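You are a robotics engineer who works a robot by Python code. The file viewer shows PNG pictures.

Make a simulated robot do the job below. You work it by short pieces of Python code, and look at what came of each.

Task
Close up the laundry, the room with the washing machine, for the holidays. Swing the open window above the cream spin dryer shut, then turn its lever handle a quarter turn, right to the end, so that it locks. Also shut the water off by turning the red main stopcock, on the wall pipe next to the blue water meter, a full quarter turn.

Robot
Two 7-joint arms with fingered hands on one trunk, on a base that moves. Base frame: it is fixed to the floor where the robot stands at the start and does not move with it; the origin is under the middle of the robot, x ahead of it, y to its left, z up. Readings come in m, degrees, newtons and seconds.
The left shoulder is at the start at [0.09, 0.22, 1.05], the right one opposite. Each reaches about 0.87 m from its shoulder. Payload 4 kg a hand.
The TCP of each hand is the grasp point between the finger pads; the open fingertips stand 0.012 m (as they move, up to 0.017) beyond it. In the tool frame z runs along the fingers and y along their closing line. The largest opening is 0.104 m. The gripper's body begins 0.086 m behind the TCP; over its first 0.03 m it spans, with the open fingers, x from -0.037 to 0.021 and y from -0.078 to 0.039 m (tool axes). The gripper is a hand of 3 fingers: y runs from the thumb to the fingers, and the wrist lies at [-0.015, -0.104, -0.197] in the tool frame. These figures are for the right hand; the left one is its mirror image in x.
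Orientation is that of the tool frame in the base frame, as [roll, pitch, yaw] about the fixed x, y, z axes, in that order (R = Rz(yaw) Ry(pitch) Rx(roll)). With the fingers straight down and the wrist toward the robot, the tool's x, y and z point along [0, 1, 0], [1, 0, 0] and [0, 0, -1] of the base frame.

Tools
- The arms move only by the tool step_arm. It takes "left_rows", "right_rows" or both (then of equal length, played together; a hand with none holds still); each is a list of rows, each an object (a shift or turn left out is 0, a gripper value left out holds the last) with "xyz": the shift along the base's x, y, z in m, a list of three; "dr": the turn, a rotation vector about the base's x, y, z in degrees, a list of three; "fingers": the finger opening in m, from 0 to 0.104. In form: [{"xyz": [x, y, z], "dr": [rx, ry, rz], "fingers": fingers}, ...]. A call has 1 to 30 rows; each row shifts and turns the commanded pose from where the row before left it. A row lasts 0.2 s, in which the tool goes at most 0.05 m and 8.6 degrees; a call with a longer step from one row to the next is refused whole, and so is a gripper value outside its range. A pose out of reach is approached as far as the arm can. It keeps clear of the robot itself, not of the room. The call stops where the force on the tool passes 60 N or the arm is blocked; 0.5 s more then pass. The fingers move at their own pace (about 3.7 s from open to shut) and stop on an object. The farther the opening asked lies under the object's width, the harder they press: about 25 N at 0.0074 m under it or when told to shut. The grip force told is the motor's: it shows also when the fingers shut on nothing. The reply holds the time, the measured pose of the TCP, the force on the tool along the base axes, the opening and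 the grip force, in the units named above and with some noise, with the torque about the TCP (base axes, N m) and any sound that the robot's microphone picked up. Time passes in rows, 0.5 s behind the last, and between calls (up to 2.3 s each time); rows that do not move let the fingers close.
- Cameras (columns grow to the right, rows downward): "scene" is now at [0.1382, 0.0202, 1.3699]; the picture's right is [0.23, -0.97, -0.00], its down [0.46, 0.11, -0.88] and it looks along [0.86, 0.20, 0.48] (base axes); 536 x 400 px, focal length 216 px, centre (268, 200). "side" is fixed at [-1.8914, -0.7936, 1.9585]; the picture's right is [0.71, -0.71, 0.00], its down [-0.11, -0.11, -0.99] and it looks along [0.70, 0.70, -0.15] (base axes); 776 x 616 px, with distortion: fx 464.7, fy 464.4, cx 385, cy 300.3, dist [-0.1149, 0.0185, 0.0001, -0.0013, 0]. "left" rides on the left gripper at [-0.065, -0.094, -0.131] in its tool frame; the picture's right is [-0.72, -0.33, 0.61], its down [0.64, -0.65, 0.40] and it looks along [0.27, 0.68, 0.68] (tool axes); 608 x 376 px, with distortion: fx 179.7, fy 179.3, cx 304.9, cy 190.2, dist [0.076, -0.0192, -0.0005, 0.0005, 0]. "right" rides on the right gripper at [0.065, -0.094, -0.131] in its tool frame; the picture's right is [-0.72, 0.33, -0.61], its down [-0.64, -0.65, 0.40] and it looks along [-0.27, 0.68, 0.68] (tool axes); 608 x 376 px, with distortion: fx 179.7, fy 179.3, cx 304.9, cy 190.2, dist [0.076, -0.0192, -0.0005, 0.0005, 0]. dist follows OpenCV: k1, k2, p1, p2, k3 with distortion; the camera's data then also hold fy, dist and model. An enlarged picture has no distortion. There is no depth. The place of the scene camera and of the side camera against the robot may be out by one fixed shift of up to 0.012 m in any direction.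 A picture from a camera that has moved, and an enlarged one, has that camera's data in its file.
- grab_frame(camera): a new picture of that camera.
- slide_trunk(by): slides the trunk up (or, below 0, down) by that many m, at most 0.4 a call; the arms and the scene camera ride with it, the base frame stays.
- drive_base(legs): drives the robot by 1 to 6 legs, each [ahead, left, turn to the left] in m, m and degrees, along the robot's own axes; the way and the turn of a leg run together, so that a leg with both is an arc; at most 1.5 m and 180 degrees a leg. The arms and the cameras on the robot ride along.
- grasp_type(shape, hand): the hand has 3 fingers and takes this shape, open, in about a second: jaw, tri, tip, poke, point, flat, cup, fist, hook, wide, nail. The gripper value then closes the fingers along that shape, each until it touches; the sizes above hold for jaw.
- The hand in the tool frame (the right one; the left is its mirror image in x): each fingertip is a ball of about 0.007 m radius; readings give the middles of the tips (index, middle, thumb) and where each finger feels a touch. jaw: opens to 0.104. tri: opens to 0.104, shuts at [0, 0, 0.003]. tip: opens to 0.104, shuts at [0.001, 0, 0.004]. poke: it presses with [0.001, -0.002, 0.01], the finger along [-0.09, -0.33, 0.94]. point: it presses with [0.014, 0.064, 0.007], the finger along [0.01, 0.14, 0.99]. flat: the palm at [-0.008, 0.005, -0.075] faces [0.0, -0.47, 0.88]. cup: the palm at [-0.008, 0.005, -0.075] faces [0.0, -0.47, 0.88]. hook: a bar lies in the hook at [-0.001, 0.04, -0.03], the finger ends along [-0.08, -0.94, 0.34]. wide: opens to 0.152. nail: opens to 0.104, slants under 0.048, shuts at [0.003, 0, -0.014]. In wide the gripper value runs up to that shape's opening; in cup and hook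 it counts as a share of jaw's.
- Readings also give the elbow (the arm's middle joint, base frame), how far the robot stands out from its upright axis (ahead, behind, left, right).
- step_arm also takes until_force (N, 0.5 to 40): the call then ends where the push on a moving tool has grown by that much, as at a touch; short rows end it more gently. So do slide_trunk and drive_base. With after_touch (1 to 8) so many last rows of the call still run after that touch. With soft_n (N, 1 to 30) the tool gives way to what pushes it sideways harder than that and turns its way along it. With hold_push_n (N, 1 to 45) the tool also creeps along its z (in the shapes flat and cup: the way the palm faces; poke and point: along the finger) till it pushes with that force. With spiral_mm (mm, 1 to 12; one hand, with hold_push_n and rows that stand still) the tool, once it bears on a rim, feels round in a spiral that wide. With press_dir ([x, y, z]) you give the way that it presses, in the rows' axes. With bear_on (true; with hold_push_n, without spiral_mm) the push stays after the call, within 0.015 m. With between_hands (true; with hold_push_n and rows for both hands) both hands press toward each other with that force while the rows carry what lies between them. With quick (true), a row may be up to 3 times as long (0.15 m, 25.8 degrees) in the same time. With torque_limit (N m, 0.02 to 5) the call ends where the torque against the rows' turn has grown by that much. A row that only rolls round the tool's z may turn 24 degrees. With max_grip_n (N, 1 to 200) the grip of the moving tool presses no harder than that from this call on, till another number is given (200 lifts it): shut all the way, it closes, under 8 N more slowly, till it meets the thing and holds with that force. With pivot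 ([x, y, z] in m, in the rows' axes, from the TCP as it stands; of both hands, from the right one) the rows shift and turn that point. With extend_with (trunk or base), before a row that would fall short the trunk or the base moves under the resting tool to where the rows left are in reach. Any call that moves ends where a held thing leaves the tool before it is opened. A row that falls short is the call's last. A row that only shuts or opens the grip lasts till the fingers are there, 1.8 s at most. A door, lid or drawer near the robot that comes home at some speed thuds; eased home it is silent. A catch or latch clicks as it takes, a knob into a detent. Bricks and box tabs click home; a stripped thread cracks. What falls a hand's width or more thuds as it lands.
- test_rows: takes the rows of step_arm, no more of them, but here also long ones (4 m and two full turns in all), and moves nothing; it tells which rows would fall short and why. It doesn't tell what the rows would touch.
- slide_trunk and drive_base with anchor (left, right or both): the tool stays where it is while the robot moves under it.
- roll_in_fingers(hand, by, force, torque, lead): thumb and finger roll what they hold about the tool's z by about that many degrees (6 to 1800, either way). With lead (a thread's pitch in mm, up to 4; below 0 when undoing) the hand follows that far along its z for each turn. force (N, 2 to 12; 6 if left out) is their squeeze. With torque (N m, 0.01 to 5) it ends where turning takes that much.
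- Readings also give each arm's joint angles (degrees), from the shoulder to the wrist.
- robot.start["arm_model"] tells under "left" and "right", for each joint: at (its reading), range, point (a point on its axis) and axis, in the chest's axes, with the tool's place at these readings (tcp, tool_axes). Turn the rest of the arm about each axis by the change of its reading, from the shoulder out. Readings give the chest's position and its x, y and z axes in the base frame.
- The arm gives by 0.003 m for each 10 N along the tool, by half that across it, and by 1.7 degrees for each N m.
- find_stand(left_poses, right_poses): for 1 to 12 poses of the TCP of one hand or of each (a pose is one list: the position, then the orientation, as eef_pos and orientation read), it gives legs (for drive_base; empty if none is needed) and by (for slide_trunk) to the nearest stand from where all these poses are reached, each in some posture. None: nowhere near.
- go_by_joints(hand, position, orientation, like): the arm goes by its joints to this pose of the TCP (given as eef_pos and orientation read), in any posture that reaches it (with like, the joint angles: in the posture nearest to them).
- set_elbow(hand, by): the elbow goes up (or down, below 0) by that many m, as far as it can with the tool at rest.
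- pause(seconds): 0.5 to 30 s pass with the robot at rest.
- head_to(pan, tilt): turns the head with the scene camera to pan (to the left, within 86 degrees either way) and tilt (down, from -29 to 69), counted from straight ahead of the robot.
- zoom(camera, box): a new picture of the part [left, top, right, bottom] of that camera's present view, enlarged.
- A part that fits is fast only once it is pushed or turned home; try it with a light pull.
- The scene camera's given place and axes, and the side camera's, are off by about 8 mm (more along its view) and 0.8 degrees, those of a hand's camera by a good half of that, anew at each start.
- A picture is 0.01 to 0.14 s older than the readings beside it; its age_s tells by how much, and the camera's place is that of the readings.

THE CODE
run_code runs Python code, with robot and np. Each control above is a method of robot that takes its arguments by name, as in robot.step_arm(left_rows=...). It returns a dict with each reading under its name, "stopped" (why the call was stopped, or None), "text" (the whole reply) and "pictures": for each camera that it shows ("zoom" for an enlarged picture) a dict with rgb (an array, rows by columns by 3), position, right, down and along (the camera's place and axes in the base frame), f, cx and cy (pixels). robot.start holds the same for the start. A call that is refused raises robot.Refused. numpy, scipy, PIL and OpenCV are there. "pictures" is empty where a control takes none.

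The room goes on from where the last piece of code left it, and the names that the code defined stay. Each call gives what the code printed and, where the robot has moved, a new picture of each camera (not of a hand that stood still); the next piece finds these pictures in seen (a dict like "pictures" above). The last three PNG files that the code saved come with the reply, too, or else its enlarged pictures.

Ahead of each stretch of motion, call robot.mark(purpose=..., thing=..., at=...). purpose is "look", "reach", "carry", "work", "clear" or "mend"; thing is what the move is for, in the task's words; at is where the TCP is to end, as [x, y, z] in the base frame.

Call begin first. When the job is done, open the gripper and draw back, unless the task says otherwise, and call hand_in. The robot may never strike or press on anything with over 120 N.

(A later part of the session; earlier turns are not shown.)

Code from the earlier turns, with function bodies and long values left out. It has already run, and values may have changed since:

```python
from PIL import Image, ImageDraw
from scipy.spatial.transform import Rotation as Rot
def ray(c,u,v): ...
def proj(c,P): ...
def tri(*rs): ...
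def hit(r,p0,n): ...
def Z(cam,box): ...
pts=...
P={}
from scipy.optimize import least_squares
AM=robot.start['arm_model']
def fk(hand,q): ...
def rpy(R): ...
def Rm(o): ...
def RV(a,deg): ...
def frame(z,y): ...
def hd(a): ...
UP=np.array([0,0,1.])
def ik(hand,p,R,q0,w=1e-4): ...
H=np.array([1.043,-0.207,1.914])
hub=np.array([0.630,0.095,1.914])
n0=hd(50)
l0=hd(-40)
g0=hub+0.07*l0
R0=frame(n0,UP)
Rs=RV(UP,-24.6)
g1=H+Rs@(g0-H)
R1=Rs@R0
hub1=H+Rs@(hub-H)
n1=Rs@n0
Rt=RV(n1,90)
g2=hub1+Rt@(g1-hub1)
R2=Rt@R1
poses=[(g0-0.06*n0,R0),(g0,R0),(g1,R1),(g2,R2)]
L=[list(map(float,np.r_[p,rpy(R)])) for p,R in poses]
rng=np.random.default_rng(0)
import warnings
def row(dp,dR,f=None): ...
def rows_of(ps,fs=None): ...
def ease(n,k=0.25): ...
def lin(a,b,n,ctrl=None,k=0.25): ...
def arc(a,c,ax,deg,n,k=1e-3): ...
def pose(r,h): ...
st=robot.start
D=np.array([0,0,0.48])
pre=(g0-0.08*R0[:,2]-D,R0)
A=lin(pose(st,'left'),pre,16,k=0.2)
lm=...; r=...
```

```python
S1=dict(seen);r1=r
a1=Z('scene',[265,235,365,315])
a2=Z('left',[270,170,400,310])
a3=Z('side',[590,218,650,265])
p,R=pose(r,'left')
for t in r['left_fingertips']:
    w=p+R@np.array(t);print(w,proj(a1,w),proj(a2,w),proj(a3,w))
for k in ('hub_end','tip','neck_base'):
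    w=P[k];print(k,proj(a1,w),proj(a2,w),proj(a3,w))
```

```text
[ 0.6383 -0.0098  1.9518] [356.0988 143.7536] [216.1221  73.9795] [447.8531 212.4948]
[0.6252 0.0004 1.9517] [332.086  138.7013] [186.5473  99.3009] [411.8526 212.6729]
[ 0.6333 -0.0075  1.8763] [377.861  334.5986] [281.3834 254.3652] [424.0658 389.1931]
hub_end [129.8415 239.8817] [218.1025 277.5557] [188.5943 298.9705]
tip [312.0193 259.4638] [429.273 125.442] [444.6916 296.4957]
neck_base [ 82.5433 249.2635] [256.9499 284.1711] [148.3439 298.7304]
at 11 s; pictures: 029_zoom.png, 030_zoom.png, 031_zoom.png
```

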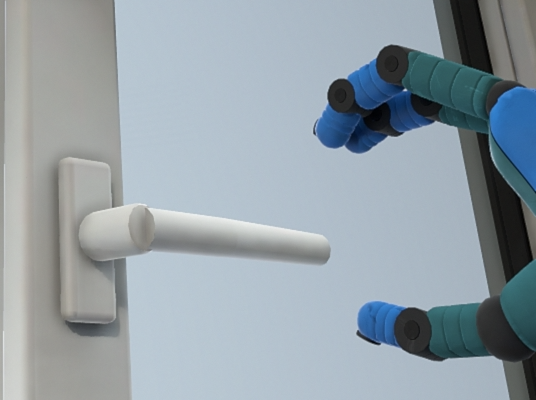

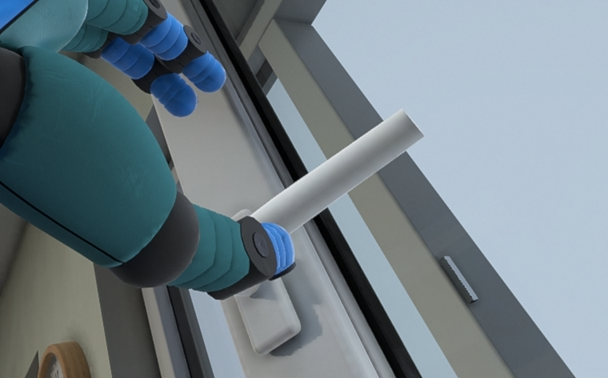

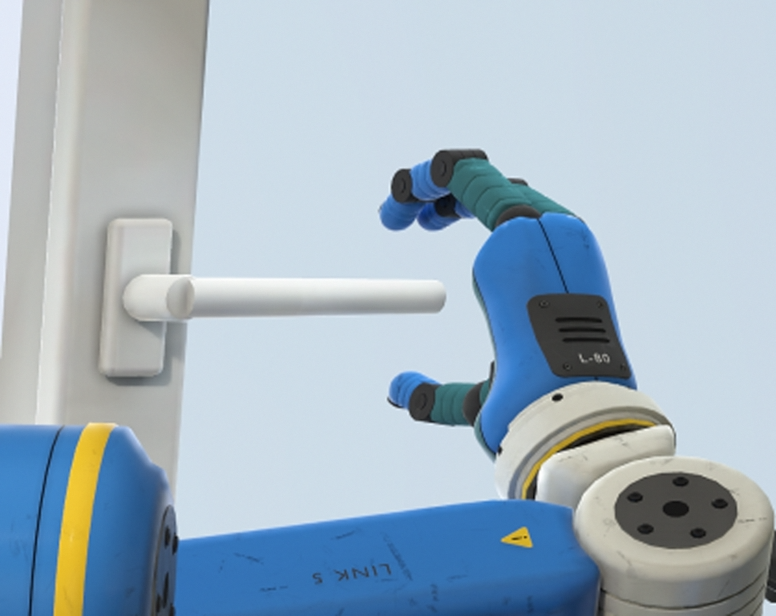

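```python
def adj(c,x):
    M=np.array([c['right'],c['down'],c['along']]).T
    M2=M@Rot.from_rotvec(x[3:]).as_matrix()
    d={k:v for k,v in c.items()};d['position']=np.array(c['position'])+M@x[:3];d['right'],d['down'],d['along']=M2.T
    return d
tips=[p+R@np.array(t) for t in r['left_fingertips']]
known=[('scene',a1,tips[0],357,136),('scene',a1,tips[1],331,131),('scene',a1,tips[2],374,320),
('left',a2,tips[0],209,76),('left',a2,tips[1],180,99),('left',a2,tips[2],273,251),
('side',a3,tips[0],432,215),('side',a3,tips[1],395,215),('side',a3,tips[2],405,390)]
def nm(c): return 'side' if abs(c['position'][0]+1.8914)<1e-3 else 'scene'
obs={k:[(nm(a[0]),)+a for a in v] for k,v in pts.items() if k!='clock'}
obs['hub_end']+=[('scene',a1,141,227)]
obs['tip']+=[('scene',a1,322,250),('left',a2,412,123),('left',lm,277.5,95)]
obs['neck_base']+=[('scene',a1,94,237)]
obs['strike']+=[('scene',S1['scene'],238.5,293),('left',a2,461,279)]
obs['recess_tr']+=[('scene',S1['scene'],378,184)]
obs['recess_tl']+=[('scene',S1['scene'],57,143.5)]
obs['sash_tl']+=[('scene',S1['scene'],266.5,148)]
cams=['scene','side','left'];keys=list(obs)
def res(x):
    X={c:x[6*i:6*i+6] for i,c in enumerate(cams)};Q=x[18:].reshape(-1,3);o=[]
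    for c in cams:
        s=.6 if c=='left' else 1
        o+=list(X[c][:3]/(0.007*s))+list(X[c][3:]/np.radians(0.5*s))
    def e(cn,c,w,u,v):
        c2=adj(c,X[cn]);dist=np.linalg.norm(w-c2['position'])
        sig=np.hypot(1.0,0.0012*c['f']/dist)
        return list((proj(c2,w)-[u,v])/sig)
    for cn,c,w,u,v in known:o+=e(cn,c,w,u,v)
    for k,w in zip(keys,Q):
        for cn,c,u,v in obs[k]:o+=e(cn,c,w,u,v)
    q=dict(zip(keys,Q))
    for a,b in [('hinge_low_top','hinge_up_top'),('hinge_low_bot','hinge_up_bot'),('sash_bl','sash_tl')]:o+=list((q[a]-q[b])[:2]/0.002)
    for a,b in [('recess_tr','recess_tl'),('inner_bl','inner_br'),('hub_end','neck_base')]:o.append((q[a]-q[b])[2]/0.001)
    return np.array(o)
s=least_squares(res,np.r_[np.zeros(18),np.concatenate([P[k] for k in keys])],loss='soft_l1',x_scale=0.01)
CX={c:s.x[6*i:6*i+6] for i,c in enumerate(cams)};Q=dict(zip(keys,s.x[18:].reshape(-1,3)))
for c in cams:print(c,CX[c][:3],np.degrees(CX[c][3:]))
for k in keys:print(k,Q[k])
print(s.cost,np.abs(s.fun).max())
ang=lambda v:np.degrees(np.arctan2(v[1],v[0]))
print('lever',ang(Q['tip']-Q['hub_end']),'sash',ang(Q['inner_br']-Q['inner_bl']),'wall',ang(Q['recess_tr']-Q['recess_tl']))
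```

```text
scene [-0.0028  0.0005 -0.0096] [0.0687 0.1391 0.2038]
side [-0.0012  0.0009 -0.0073] [0.1025 0.0555 0.1877]
left [ 0.0022 -0.0005 -0.005 ] [0.1634 0.2223 0.1276]
hub_end [0.622  0.0853 1.9149]
tip [0.7165 0.0095 1.9146]
neck_base [0.6434 0.11   1.9147]
sash_bl [0.6329 0.1375 1.5194]
sash_tl [0.632  0.1374 2.3103]
hinge_low_top [ 1.0455 -0.213   1.6372]
hinge_low_bot [ 1.0467 -0.2125  1.5572]
hinge_up_top [ 1.0452 -0.2124  2.2718]
hinge_up_bot [ 1.0464 -0.2123  2.1918]
recess_tr [ 1.0094 -0.2697  2.3485]
recess_tl [0.491  0.8078 2.3486]
sill_r [ 0.9627 -0.3214  1.4797]
strike [0.848  0.2839 1.9154]
inner_bl [0.6767 0.0989 1.5765]
inner_br [ 0.9954 -0.1688  1.5762]
11.503349414552297 1.6579913299273044
lever -38.75843353768187 sash -40.022675853908055 wall -64.30659612909685
at 11 s; pictures: none, as the robot has not moved
```

```python
hub=Q['hub_end'].copy();ld=Q['tip']-hub;ld/=np.linalg.norm(ld)
H=np.array([1.046,-0.2125,hub[2]])
Rg=frame(hd(50.3),UP);g0=hub+0.075*ld
robot.mark(purpose='reach',thing='lever handle of the open window',at=[float(x) for x in g0])
A=lin(pose(r,'left'),(g0,Rg),6,k=0.3)
rows=rows_of(A,[0.056,0.052,0.048,0.044,0.04,0.034])+[{'fingers':0.0},{},{}]
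r=robot.step_arm(left_rows=rows)
def show(r,h='left'):
    print('\n'.join(l for l in r['text'].split('\n') if not l.startswith('right' if h=='left' else 'left') and not l.startswith('chest a')))
show(r)
a1=Z('scene',[265,235,365,315])
a2=Z('left',[240,150,400,310])
```

```text
time: 15.1
left_eef_pos: [0.6777, 0.0368, 1.9147]
left_orientation: [89.7, 0.2, 140.4]
left_contact_force: [-1.2, 0.3, 0.1]
left_mean force: [0.25, -0.22, 1.78]
left_moment: [-0.01, -0.04, 0.01]
left_finger_gap: 0.0115
left_finger_force: 25.0
left_shape: jaw
left_fingertips: [[-0.0076, 0.0131, 0.0037], [0.011, 0.0136, 0.003], [-0.0009, -0.0131, 0.0027]]
left_touch: [[-0.0081, 0.0089, 0.004], [0.011, 0.0084, 0.0041], [-0.0013, -0.008, 0.0037]]
left_joint angles: [127.8, 18.7, -90.8, 46.2, 0.3, -94.7, 72.0]
left_elbow: [0.3421, 0.1383, 1.7291]
left joints allow a turn about the tool's z of: [110.0, -10.0]
trunk travel left (down, up): [-0.93, 0.01]
robot x, y, heading: [0.0016, 0.0011, 0.1]
stands out: [0.699, 0.343, 0.315, 0.502]
chest position: [0.0037, -0.0011, 1.5146]
head pan, tilt: [13.3, -28.6]
at 15 s; pictures: scene, left, side, 033_zoom.png, 034_zoom.png
```

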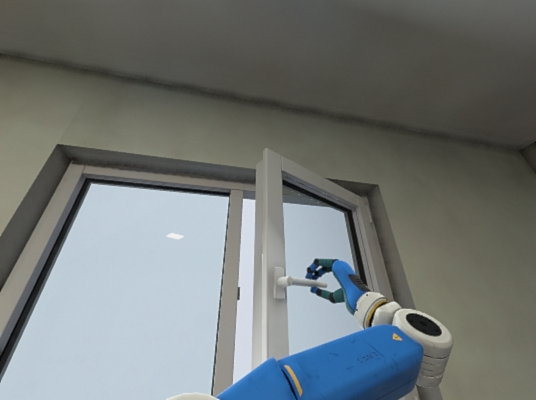

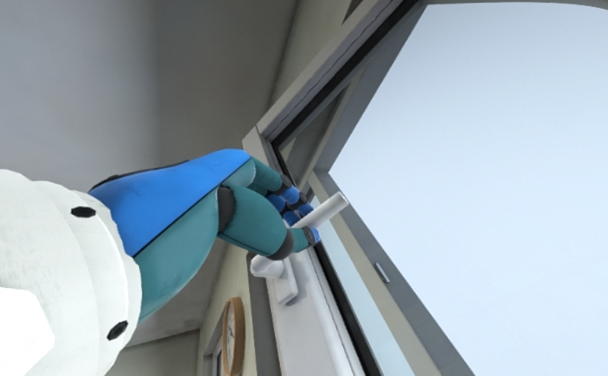

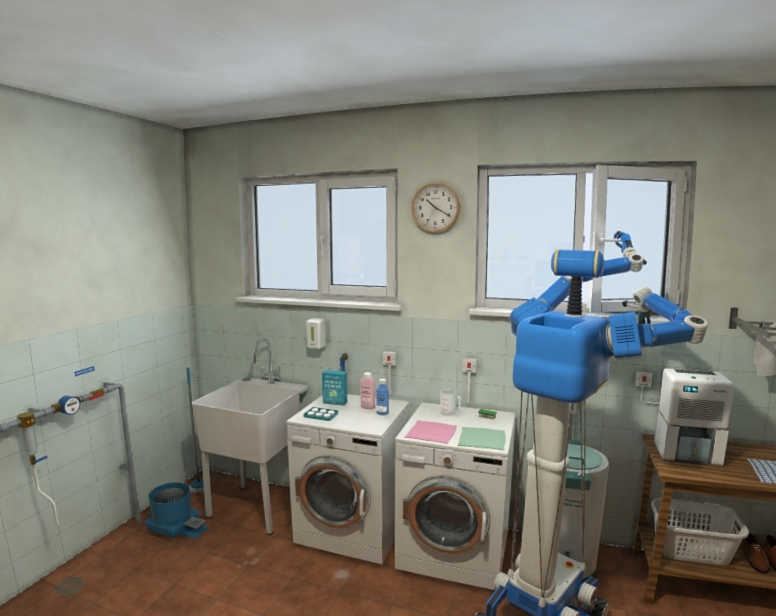

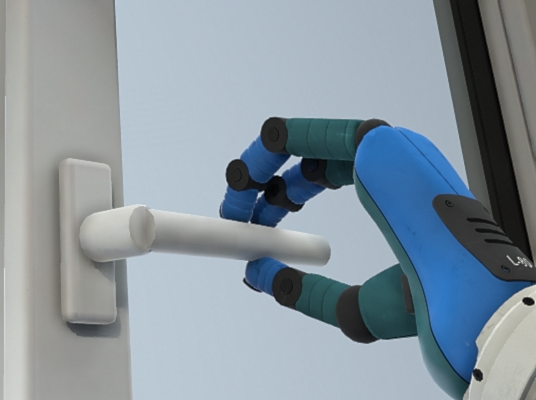

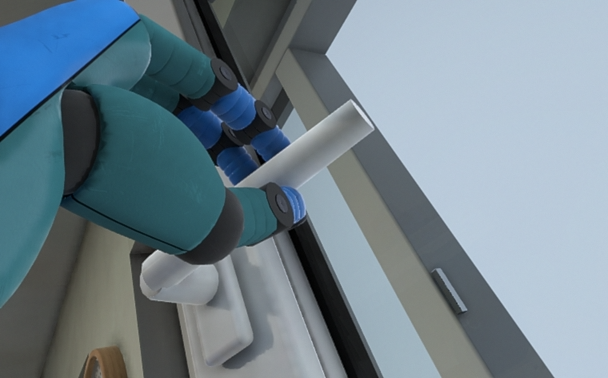

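```python
pg=pose(r,'left');hub_t=pg[1].T@(hub-pg[0]);print('hub in tool',hub_t)
A=arc(pg,H,UP,-21,12,k=0.25)
B=arc(A[-1],H,UP,-5,5)
hb=B[-1][0]+B[-1][1]@hub_t
C=arc(B[-1],hb,hd(25.7),95,12)
t=robot.test_rows(left_rows=rows_of(A+B[1:]+C[1:]));print(t['text'])
if t['text'].startswith('every row'):
    robot.mark(purpose='work',thing='open window (swing it shut)',at=[float(x) for x in H+RV(UP,-24.3)@(pg[0]-H)])
    r=robot.step_arm(left_rows=rows_of(A));show(r)
    if not r['stopped'] and np.linalg.norm(r['left_contact_force'])<15:
        B=arc(pose(r,'left'),H,UP,-5,10)
        r=robot.step_arm(left_rows=rows_of(B),until_force=8);show(r)
```

```text
hub in tool [0.0738 0.0005 0.0019]
every row is in reach
left fingertips at the last pose, as now bent (base frame): [[0.8, 0.237, 1.832], [0.801, 0.235, 1.851], [0.789, 0.259, 1.841]]
time: 17.9
left_eef_pos: [0.7928, 0.1554, 1.9149]
left_orientation: [89.8, 0.2, 119.2]
left_contact_force: [-1.9, 1.7, 1.1]
left_moment: [-0.08, -0.01, -0.01]
left_finger_gap: 0.0111
left_finger_force: 25.2
left_shape: jaw
left_fingertips: [[-0.0078, 0.0118, 0.0038], [0.011, 0.0136, 0.003], [-0.0009, -0.0131, 0.0027]]
left_touch: [[-0.0078, 0.0074, 0.0041], [0.0109, 0.0079, 0.0039], [-0.0012, -0.0085, 0.0033]]
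left_joint angles: [120.0, 36.7, -90.7, 50.4, -3.3, -64.5, 91.1]
left_elbow: [0.3577, 0.2408, 1.7178]
left joints allow a turn about the tool's z of: [70.0, -20.0]
trunk travel left (down, up): [-0.93, 0.01]
robot x, y, heading: [0.0016, 0.0011, 0.1]
stands out: [0.812, 0.343, 0.324, 0.499]
chest position: [0.0034, 0.0006, 1.5146]
head pan, tilt: [13.3, -28.6]
time: 20.6
left_eef_pos: [0.8175, 0.1714, 1.9164]
left_orientation: [89.8, 0.6, 115.1]
left_contact_force: [-5.0, 1.4, -0.2]
left_moment: [-0.12, 0.0, 0.05]
left_finger_gap: 0.0106
left_finger_force: 25.4
left_shape: jaw
left_fingertips: [[-0.0078, 0.0118, 0.0038], [0.011, 0.0136, 0.003], [-0.0001, -0.0137, 0.0025]]
left_touch: [[-0.0078, 0.0078, 0.0039], [0.0112, 0.008, 0.0028], [0.0, -0.0091, 0.0025]]
left_joint angles: [117.9, 35.9, -89.6, 43.1, -6.1, -55.1, 95.9]
left_elbow: [0.3638, 0.2432, 1.7064]
left joints allow a turn about the tool's z of: [60.0, -20.0]
trunk travel left (down, up): [-0.93, 0.01]
robot x, y, heading: [0.0015, 0.0011, 0.1]
stands out: [0.837, 0.343, 0.32, 0.499]
chest position: [0.0007, 0.0007, 1.5146]
head pan, tilt: [13.3, -28.6]
stopped in row 10 (left hand): the force on the tool changed by as much as was asked; the commanded pose now lies on the row's line, as far along as the tool got
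at 21 s; pictures: scene, left, side
```

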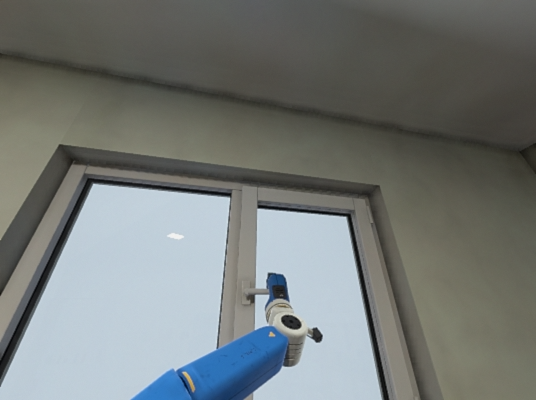

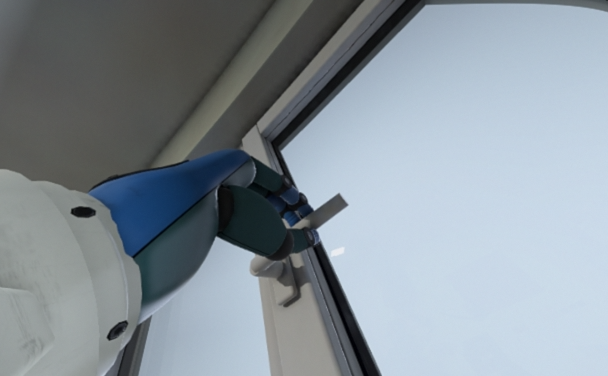

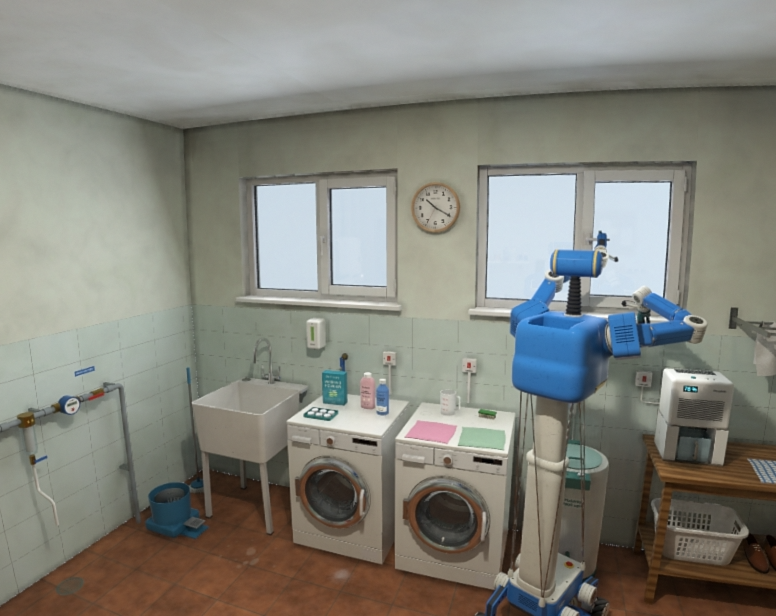

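```python
pc=pose(r,'left')
sw=ang(pc[0]-H)-ang(pg[0]-H);print('swing',sw)
hub1=H+RV(UP,sw)@(hub-H);print(hub1,pc[0]+pc[1]@hub_t)
n1=hd(25.3)
A=arc(pc,hub1,n1,40,8)
robot.mark(purpose='work',thing='lever handle of the window (quarter turn to lock)',at=[float(x) for x in hub1+RV(n1,90)@(pc[0]-hub1)])
r=robot.step_arm(left_rows=rows_of(A),hold_push_n=10,until_force=20);show(r)
a1=Z('scene',[215,260,305,340])
a2=Z('left',[240,150,400,310])
```

```text
swing -25.14476336243068
[0.7888 0.2372 1.9149] [0.7879 0.239  1.9161]
time: 22.1
left_eef_pos: [0.8169, 0.1748, 1.9127]
left_orientation: [88.6, -13.1, 115.2]
left_contact_force: [-5.8, -0.2, 2.4]
left_moment: [-0.09, -0.07, 0.03]
left_finger_gap: 0.0122
left_finger_force: 24.5
left_shape: jaw
left_fingertips: [[-0.0081, 0.0174, 0.0049], [0.0111, 0.0134, 0.0051], [-0.0038, -0.0098, 0.0007]]
left_touch: [[-0.0093, 0.0143, 0.0055], [0.0106, 0.0107, 0.0043], [-0.0033, -0.0044, 0.0034]]
left_joint angles: [118.2, 42.1, -91.4, 50.7, -7.1, -48.5, 87.2]
left_elbow: [0.3543, 0.2787, 1.7123]
left joints allow a turn about the tool's z of: [50.0, -40.0]
trunk travel left (down, up): [-0.93, 0.01]
robot x, y, heading: [0.0014, 0.0011, 0.1]
stands out: [0.837, 0.343, 0.352, 0.501]
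chest position: [0.0001, 0.0001, 1.5137]
head pan, tilt: [13.3, -28.6]
stopped in row 5 (left hand): the force on the tool changed by as much as was asked; the commanded pose now lies on the row's line, as far along as the tool got
at 22 s; pictures: scene, left, side, 041_zoom.png, 042_zoom.png
```

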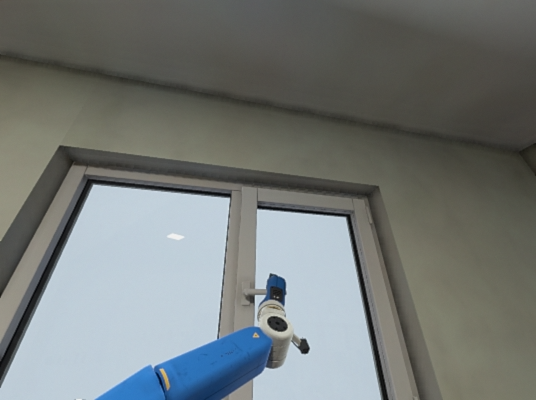

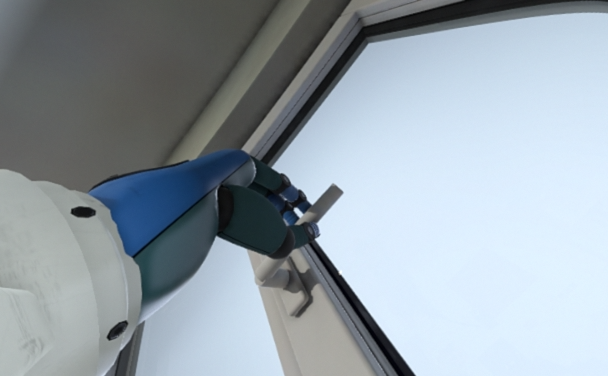

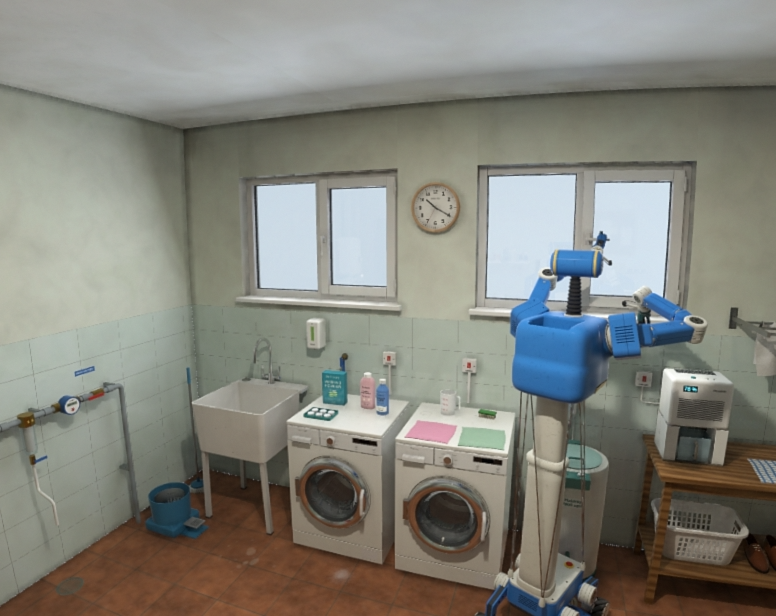

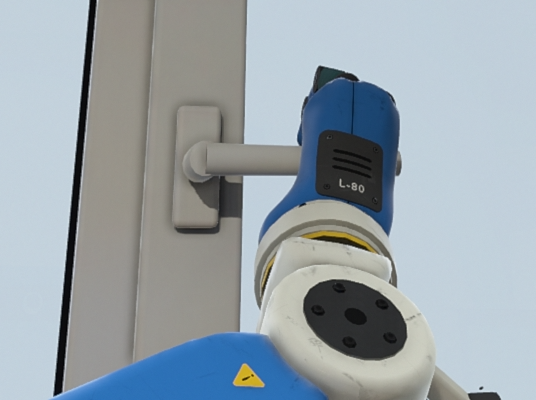

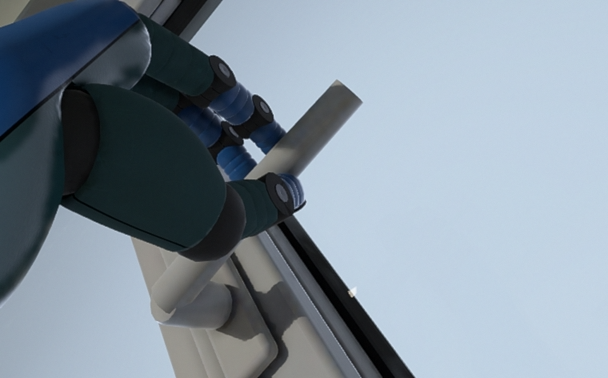

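```python
b1=Z('scene',[215,165,385,235])
b2=Z('scene',[215,170,275,215])
b3=Z('side',[560,152,700,200])
```

```text
at 22 s; pictures: 044_zoom.png, 045_zoom.png, 046_zoom.png
```

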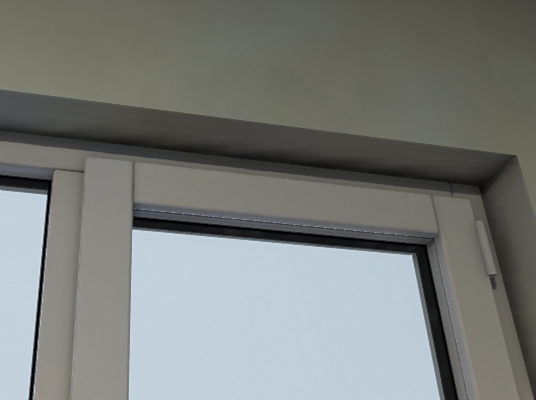

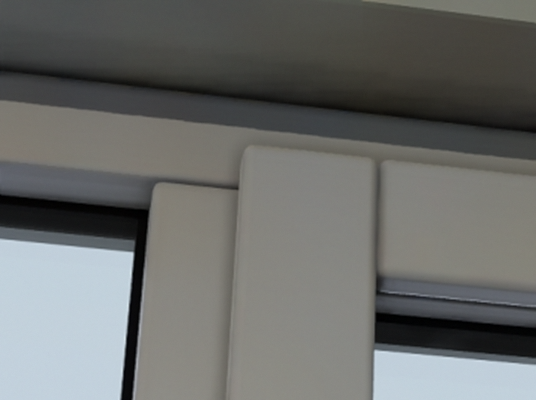

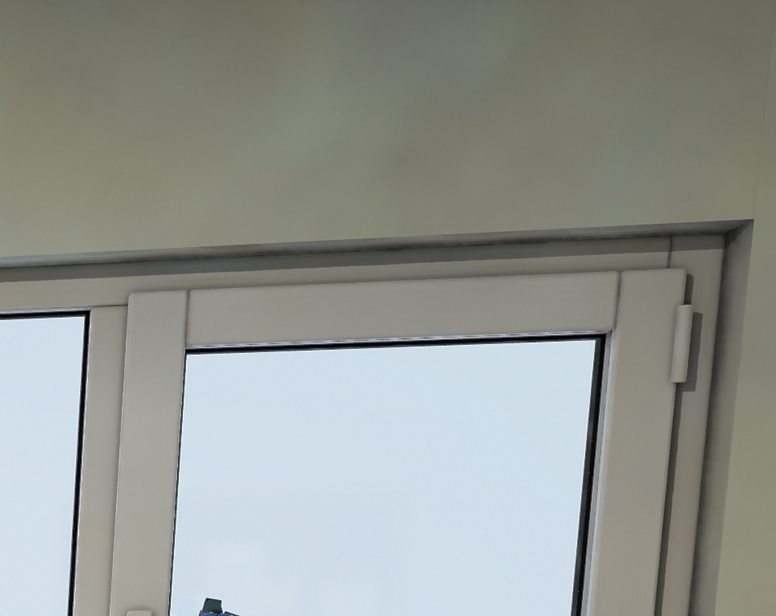

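```python
b4=Z('side',[570,158,620,196])
b5=Z('side',[305,165,355,203])
b6=Z('right',[200,0,460,150])
```

```text
at 22 s; pictures: 047_zoom.png, 048_zoom.png, 049_zoom.png
```

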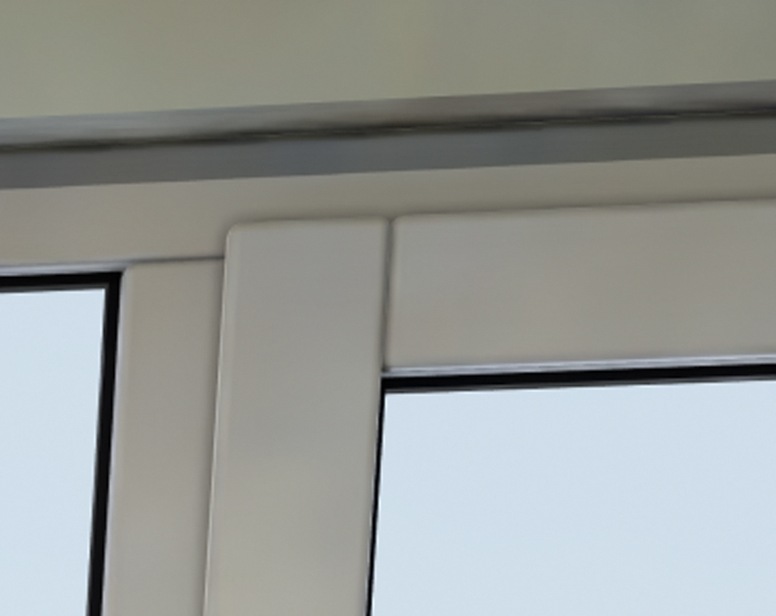

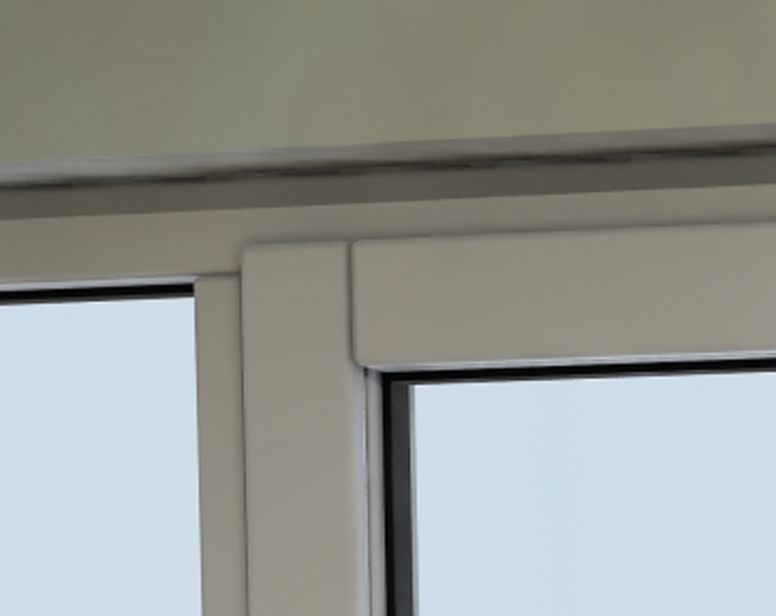

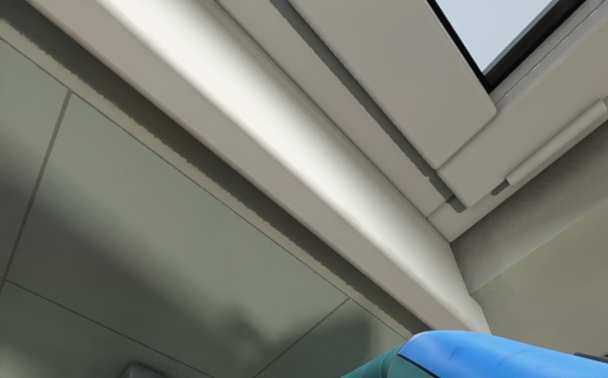

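```python
from scipy.ndimage import map_coordinates,gaussian_filter
def edge(c,p0,p1,w=4,n=40,sign=0):
    g=gaussian_filter(c['rgb'].astype(float).mean(2),0.8)
    p0,p1=np.array(p0,float),np.array(p1,float);d=(p1-p0)/np.linalg.norm(p1-p0);nn=np.array([-d[1],d[0]])
    ts=np.arange(-w,w+.01,0.1);out=[]
    for s in np.linspace(0,1,n):
        q=p0+(p1-p0)*s
        pr=np.mean([map_coordinates(g,[(q[1]+d[1]*k+nn[1]*ts),(q[0]+d[0]*k+nn[0]*ts)],order=3,mode='nearest') for k in (-1,0,1)],0)
        gr=np.gradient(pr);gr=np.abs(gr) if sign==0 else gr*sign
        out.append(q+nn*ts[np.argmax(gr)])
    return np.array(out)
def hdir(c,cn,E,z):
    W=np.array([hit(ray(adj(c,CX[cn]),*e),[0,0,z],UP) for e in E]);m=W.mean(0);v=np.linalg.svd(W-m)[2]
    a=ang(v[0])%180;return a,m,np.std((W-m)@v[1])
print('recess',hdir(b1,'scene',edge(b1,(10,90),(505,153)),2.3486))
print('glass top',hdir(b1,'scene',edge(b1,(140,228),(405,253)),2.245))
print('rail bottom',hdir(b1,'scene',edge(b1,(140,205),(425,233),w=2.5,sign=-1),2.253))
b7=Z('scene',[60,130,260,230])
f=lambda u,v:proj(b7,ray(seen['scene'],u,v)[0]+ray(seen['scene'],u,v)[1])
print('fixed glass top',hdir(b7,'scene',edge(b7,f(100,184),f(225,197.5)),2.28))
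print('recess left',hdir(b7,'scene',edge(b7,f(70,146),f(250,168.5)),2.3486))
c=adj(a1,CX['scene'])
for E in (edge(a1,(250,144),(296,146)),edge(a1,(250,175),(294,176))):
    W=np.array([hit(ray(c,*e),hub1,n1) for e in E]);v=np.linalg.svd(W-W.mean(0))[2][0];v*=-np.sign(v[1]);print('lever slope',np.degrees(np.arcsin(v[2])),W.mean(0))
print(hit(ray(c,206,158),hub1,n1),hit(ray(adj(a2,CX['left']),349,90),hub1,n1))
```

```text
recess (np.float64(115.69828472458488), array([0.849 , 0.0607, 2.3486]), np.float64(0.00019472535407033114))
glass top (np.float64(115.68810509121194), array([0.9883, 0.069 , 2.245 ]), np.float64(0.00033844115467433463))
rail bottom (np.float64(115.53465519698777), array([0.9314, 0.0491, 2.253 ]), np.float64(0.0007231083954170996))
fixed glass top (np.float64(115.6805115333738), array([0.7344, 0.5788, 2.28  ]), np.float64(0.00023810023497276077))
recess left (np.float64(115.6990783388243), array([0.6265, 0.5228, 2.3486]), np.float64(0.00019843625059716828))
lever slope -0.5642522707883845 [0.8058 0.2012 1.9233]
lever slope 0.6912465485606573 [0.8056 0.2016 1.9063]
[0.7884 0.2379 1.9152] [0.8386 0.1319 1.9119]
at 22 s; pictures: 050_zoom.png
```

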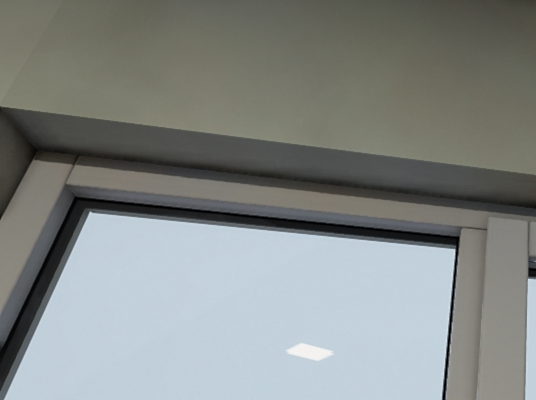

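```python
n1=hd(25.6);rt=hd(25.6-90)
def state(r):
    p,R=pose(r,'left');d=p-hub1;F=np.array(r.get('left_mean force',r['left_contact_force']))
    th=np.degrees(np.arctan2(-d[2],d@rt));ro=np.degrees(np.arctan2(R[:,1]@rt,R[2,1]))
    er=RV(n1,th)@rt;et=np.cross(n1,er)
    print(f"pos ang {th:.1f} roll {ro:.1f} rad {d@er:.4f} depth {d@n1:.4f} | F tang {F@et:.1f} rad {F@er:.1f} n {F@n1:.1f} M {np.array(r['left_moment'])@n1:.2f} gap {r['left_finger_gap']} grip {r['left_finger_force']}",r['stopped'])
    print('   tips',r['left_fingertips'],'touch',r.get('left_touch'),[l for l in r['text'].split('\n') if 'sound' in l or 'click' in l or 'hear' in l])
    return th,ro,F@et
state(r)
r=robot.step_arm(left_rows=[row(-0.003*UP+0.0015*n1,np.eye(3)),row(-0.003*UP+0.0015*n1,np.eye(3))]);state(r)
a1=Z('scene',[215,260,305,340])
a2=Z('left',[240,150,400,310])
```

```text
pos ang 1.9 roll 13.1 rad 0.0685 depth -0.0016 | F tang -2.3 rad -2.4 n -5.3 M -0.11 gap 0.0122 grip 24.5 stopped in row 5 (left hand): the force on the tool changed by as much as was asked; the commanded pose now lies on the row's line, as far along as the tool got
   tips [[-0.0081, 0.0174, 0.0049], [0.0111, 0.0134, 0.0051], [-0.0038, -0.0098, 0.0007]] touch [[-0.0093, 0.0143, 0.0055], [0.0106, 0.0107, 0.0043], [-0.0033, -0.0044, 0.0034]] []
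pos ang 3.8 roll 13.0 rad 0.0685 depth -0.0024 | F tang -9.9 rad -1.3 n -4.0 M -0.15 gap 0.0122 grip 24.8 None
   tips [[-0.0066, 0.018, 0.0053], [0.0111, 0.0139, 0.0042], [-0.0045, -0.0079, 0.0008]] touch [[-0.008, 0.0154, 0.0066], [0.0103, 0.0097, 0.0038], [-0.0037, -0.0045, 0.0025]] []
at 23 s; pictures: scene, side, 052_zoom.png, 053_zoom.png
```

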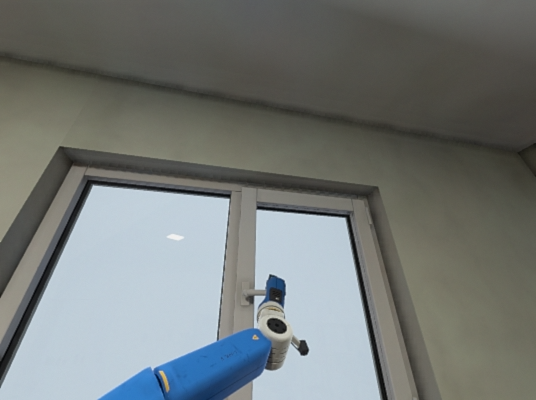

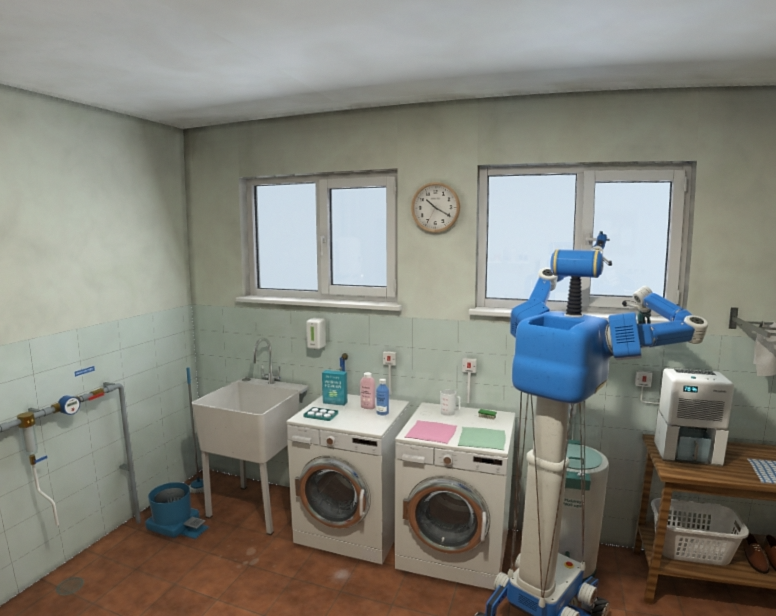

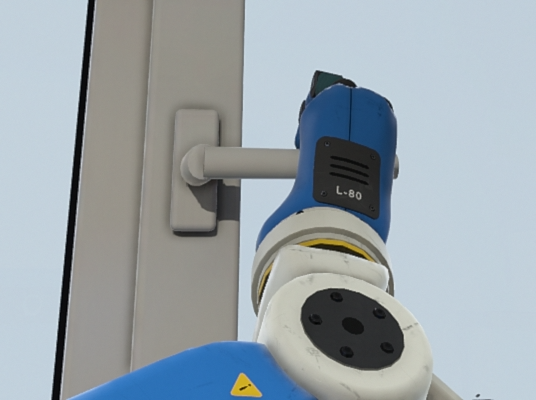

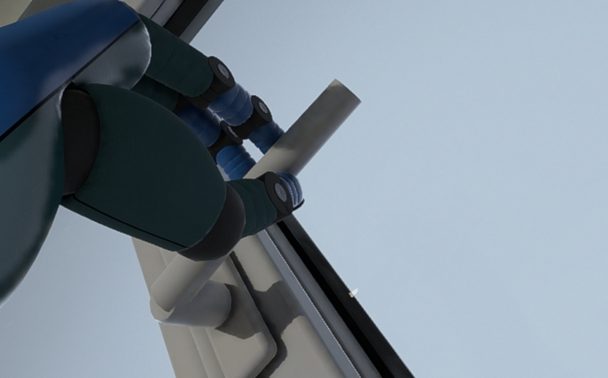

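```python
print(r['chest position'],r['chest axes'])
p,R=pose(r,'left')
robot.mark(purpose='work',thing='lever handle of the window (feel which way it turns)',at=[float(x) for x in hub1+0.072*(RV(n1,-9)@rt)])
dp=0.019*UP+0.003*rt-0.003*n1
r=robot.step_arm(left_rows=[row(dp/5,RV(n1,-19/5))]*5);state(r)
print(r['chest position'])
a1=Z('scene',[215,260,305,340])
a2=Z('left',[240,150,400,310])
```

```text
[-0.0024, -0.0019, 1.5132] [[1.0, -0.0001, 0.0016], [0.0001, 1.0, 0.0016], [-0.0016, -0.0016, 1.0]]
pos ang -2.1 roll -5.5 rad 0.0758 depth -0.0039 | F tang 13.8 rad -3.4 n -12.7 M -0.04 gap 0.0128 grip 25.2 None
   tips [[-0.0015, 0.0081, 0.0022], [0.0108, 0.0114, 0.0024], [0.006, -0.015, 0.0023]] touch [[-0.0004, 0.0053, 0.0029], [0.0101, 0.0064, 0.0033], [0.0049, -0.0107, 0.003]] []
[0.0013, -0.0023, 1.5143]
at 25 s; pictures: scene, left, side, 056_zoom.png, 057_zoom.png
```

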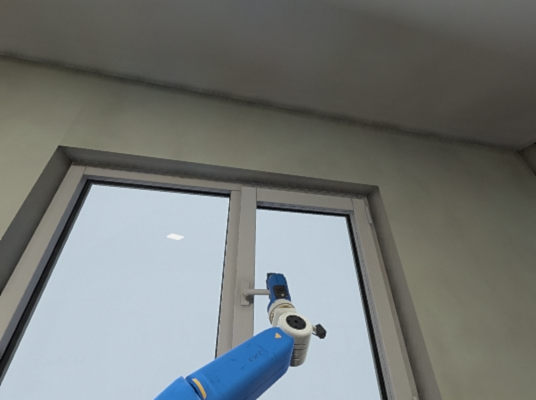

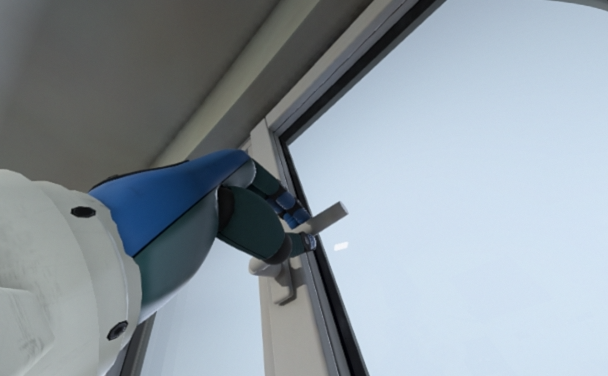

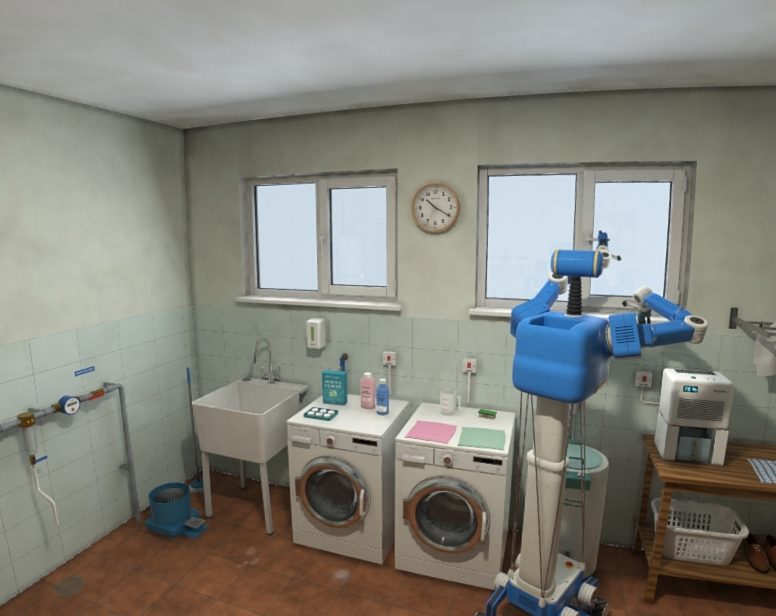

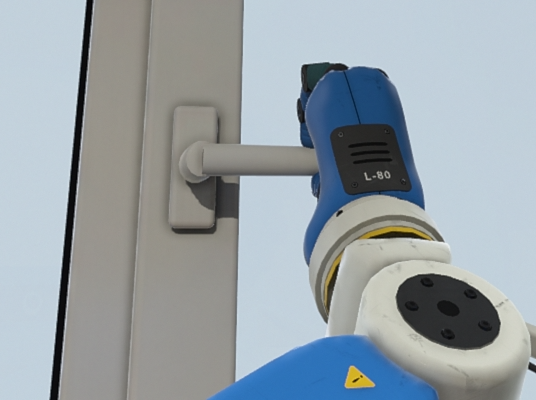

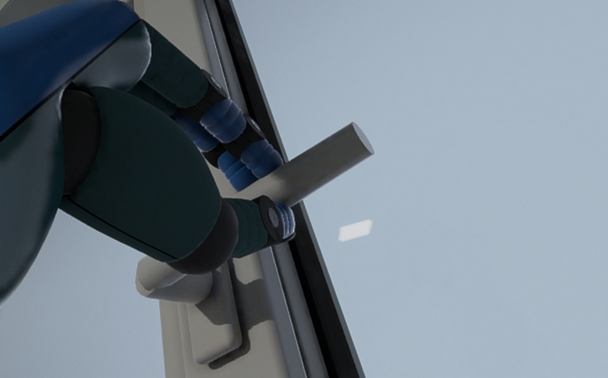

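```python
robot.mark(purpose='work',thing='lever handle of the window (quarter turn to lock)',at=[float(x) for x in hub1-0.075*UP])
rows=[row(-0.005*UP,RV(n1,2))]*3+[row(-0.002*UP,RV(n1,0.4))]*9
r=robot.step_arm(left_rows=rows,hold_push_n=15);state(r)
print(r['chest position']);print(r['text'].split('\n')[-2:])
a1=Z('scene',[215,260,305,340])
a2=Z('left',[240,150,400,310])
```

```text
pos ang 7.9 roll 3.4 rad 0.0734 depth -0.0071 | F tang -17.6 rad -2.8 n -13.8 M -0.04 gap 0.0153 grip 5.3 None
   tips [[-0.0071, 0.02, 0.0058], [0.0115, 0.0184, 0.0051], [-0.0015, -0.0085, 0.0016]] touch [[-0.0066, 0.0167, 0.0068], [0.0111, 0.0153, 0.0052], None] []
[-0.0098, -0.0073, 1.513]
['chest axes: [[1.0, -0.0001, 0.0069], [0.0, 1.0, 0.0047], [-0.0069, -0.0047, 1.0]]', 'head pan, tilt: [13.3, -28.6]']
at 28 s; pictures: scene, right, left, side, 060_zoom.png, 061_zoom.png
```

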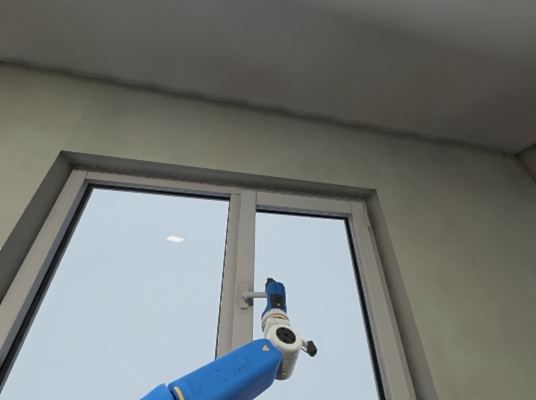

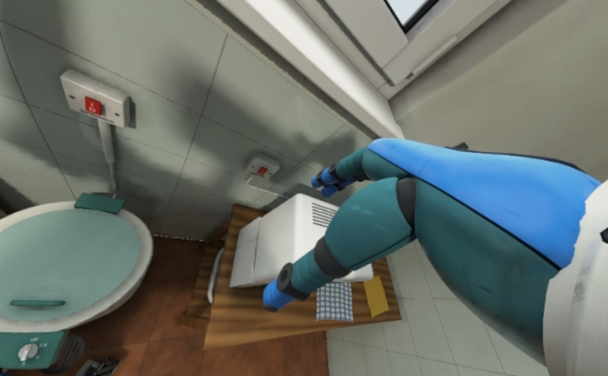

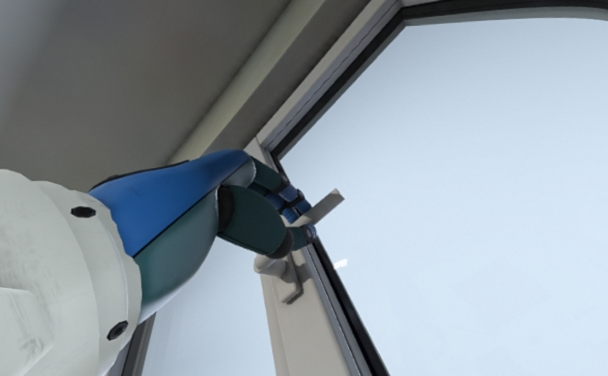

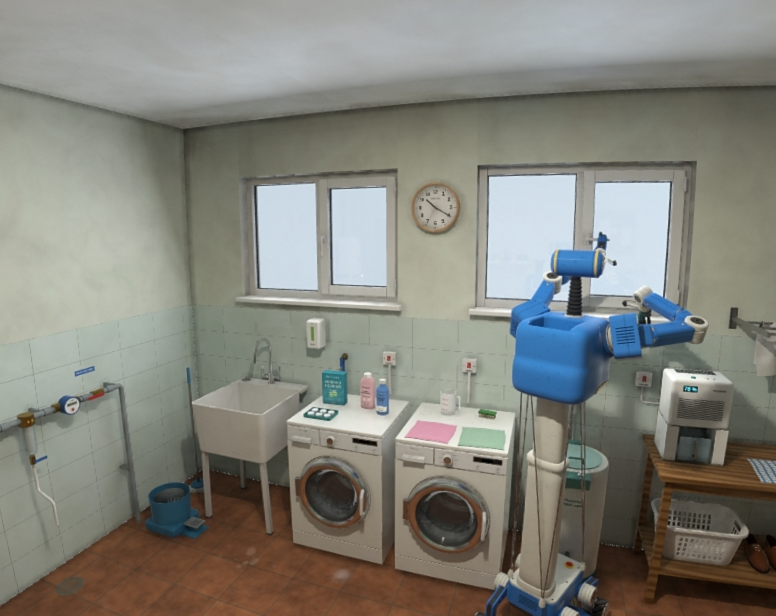

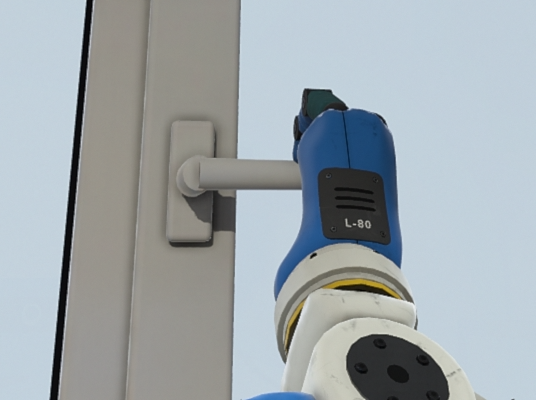

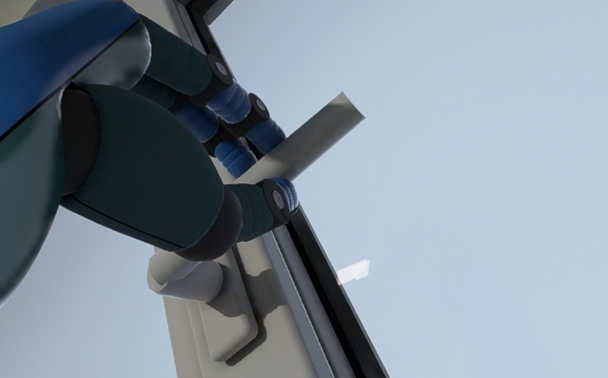

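```python
import os,glob
print(sorted(os.listdir('.'))[-12:])
fs=glob.glob('*060_zoom.png')
if fs: print(Image.open(fs[0]).info)
```

```text
['.link', '.mark', '.new', '.shown', 'mid_left.png', 'mid_scene.png', 'now.json', 'pics', 'printed.txt']
at 28 s; pictures: none, as the robot has not moved
```

```python
fs=sorted(glob.glob('pics/*zoom.png'));print(fs[-14:])
print(Image.open(fs[-2]).info)
```

```text
['pics/042_zoom.png', 'pics/044_zoom.png', 'pics/045_zoom.png', 'pics/046_zoom.png', 'pics/047_zoom.png', 'pics/048_zoom.png', 'pics/049_zoom.png', 'pics/050_zoom.png', 'pics/052_zoom.png', 'pics/053_zoom.png', 'pics/056_zoom.png', 'pics/057_zoom.png', 'pics/060_zoom.png', 'pics/061_zoom.png']
{}
at 28 s; pictures: none, as the robot has not moved
```

```python
def slope(c,E):
    c2=adj(c,CX['scene']);W=np.array([hit(ray(c2,*e),hub1,n1) for e in E]);W2=np.c_[(W-hub1)@rt,W[:,2]-hub1[2]]
    v=np.linalg.svd(W2-W2.mean(0))[2][0]
    if (W2[-1]-W2[0])@v<0:v=-v
    return np.degrees(np.arctan2(-v[1],v[0]))
for n,top,bot,ver in [('041',((212,142.5),(296,146)),((212,175),(292,176)),((246,10),(241,320))),
 ('052',((210,147),(295,150)),((210,179),(292,179)),((245,10),(238,320))),
 ('056',((208,143),(296,146)),((208,175),(296,176)),((243,10),(237,320))),
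 ('060',((205,158),(290,161)),((205,189),(292,190)),((240,10),(234,320)))]:
    c=dict(a1);c['rgb']=np.array(Image.open(f'pics/{n}_zoom.png').convert('RGB'))
    f=lambda s:(tuple(np.array(s[0])+(np.array(s[1])-s[0])*0.46),s[1])
    t=slope(c,edge(c,*f(top),w=3));b=slope(c,edge(c,*f(bot),w=3));v=slope(c,np.r_[edge(c,ver[0],np.array(ver[0])*.65+np.array(ver[1])*.35),edge(c,np.array(ver[0])*.3+np.array(ver[1])*.7,ver[1])])
    print(n,round(t,2),round(b,2),round(v,2),round((t+b)/2-(v-90),2))
b1=Z('scene',[215,165,385,235])
```

```text
041 0.57 -0.68 90.1 -0.15
052 0.22 -0.55 90.07 -0.23
056 0.49 -0.63 90.04 -0.11
060 0.27 -0.53 89.97 -0.1
at 30 s; pictures: 063_zoom.png
```

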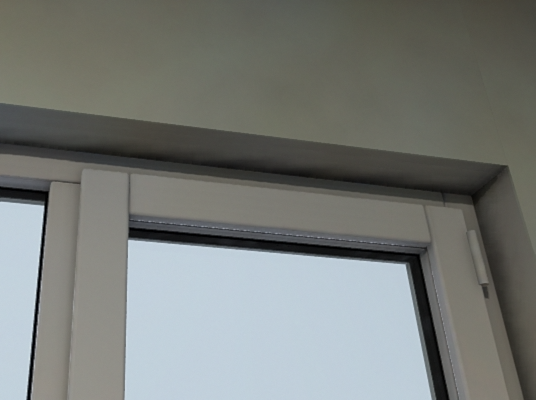

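```python
rows=[row(-0.002*UP,RV(n1,0.4))]*7
r=robot.step_arm(left_rows=rows,hold_push_n=13);state(r)
print(r['chest position']);print(r['text'].split('\n')[-2:])
a1=Z('scene',[215,260,305,340])
a2=Z('left',[240,150,400,310])
```

```text
pos ang 3.6 roll 3.5 rad 0.0723 depth -0.0049 | F tang -10.7 rad -2.1 n -10.5 M -0.03 gap 0.0154 grip 6.6 stopped in row 1 (left hand): the held thing left the tool; the commanded pose is now the measured one
   tips [[-0.0064, 0.0171, 0.0045], [0.0107, 0.017, 0.0037], [-0.001, -0.0088, 0.0008]] touch [[-0.0059, 0.0133, 0.0052], [0.0108, 0.012, 0.0048], [0.0003, -0.0024, 0.0037]] []
[-0.004, -0.0047, 1.5127]
['head pan, tilt: [13.3, -28.6]', 'stopped in row 1 (left hand): the held thing left the tool; the commanded pose is now the measured one']
at 32 s; pictures: scene, right, left, side, 065_zoom.png, 066_zoom.png
```

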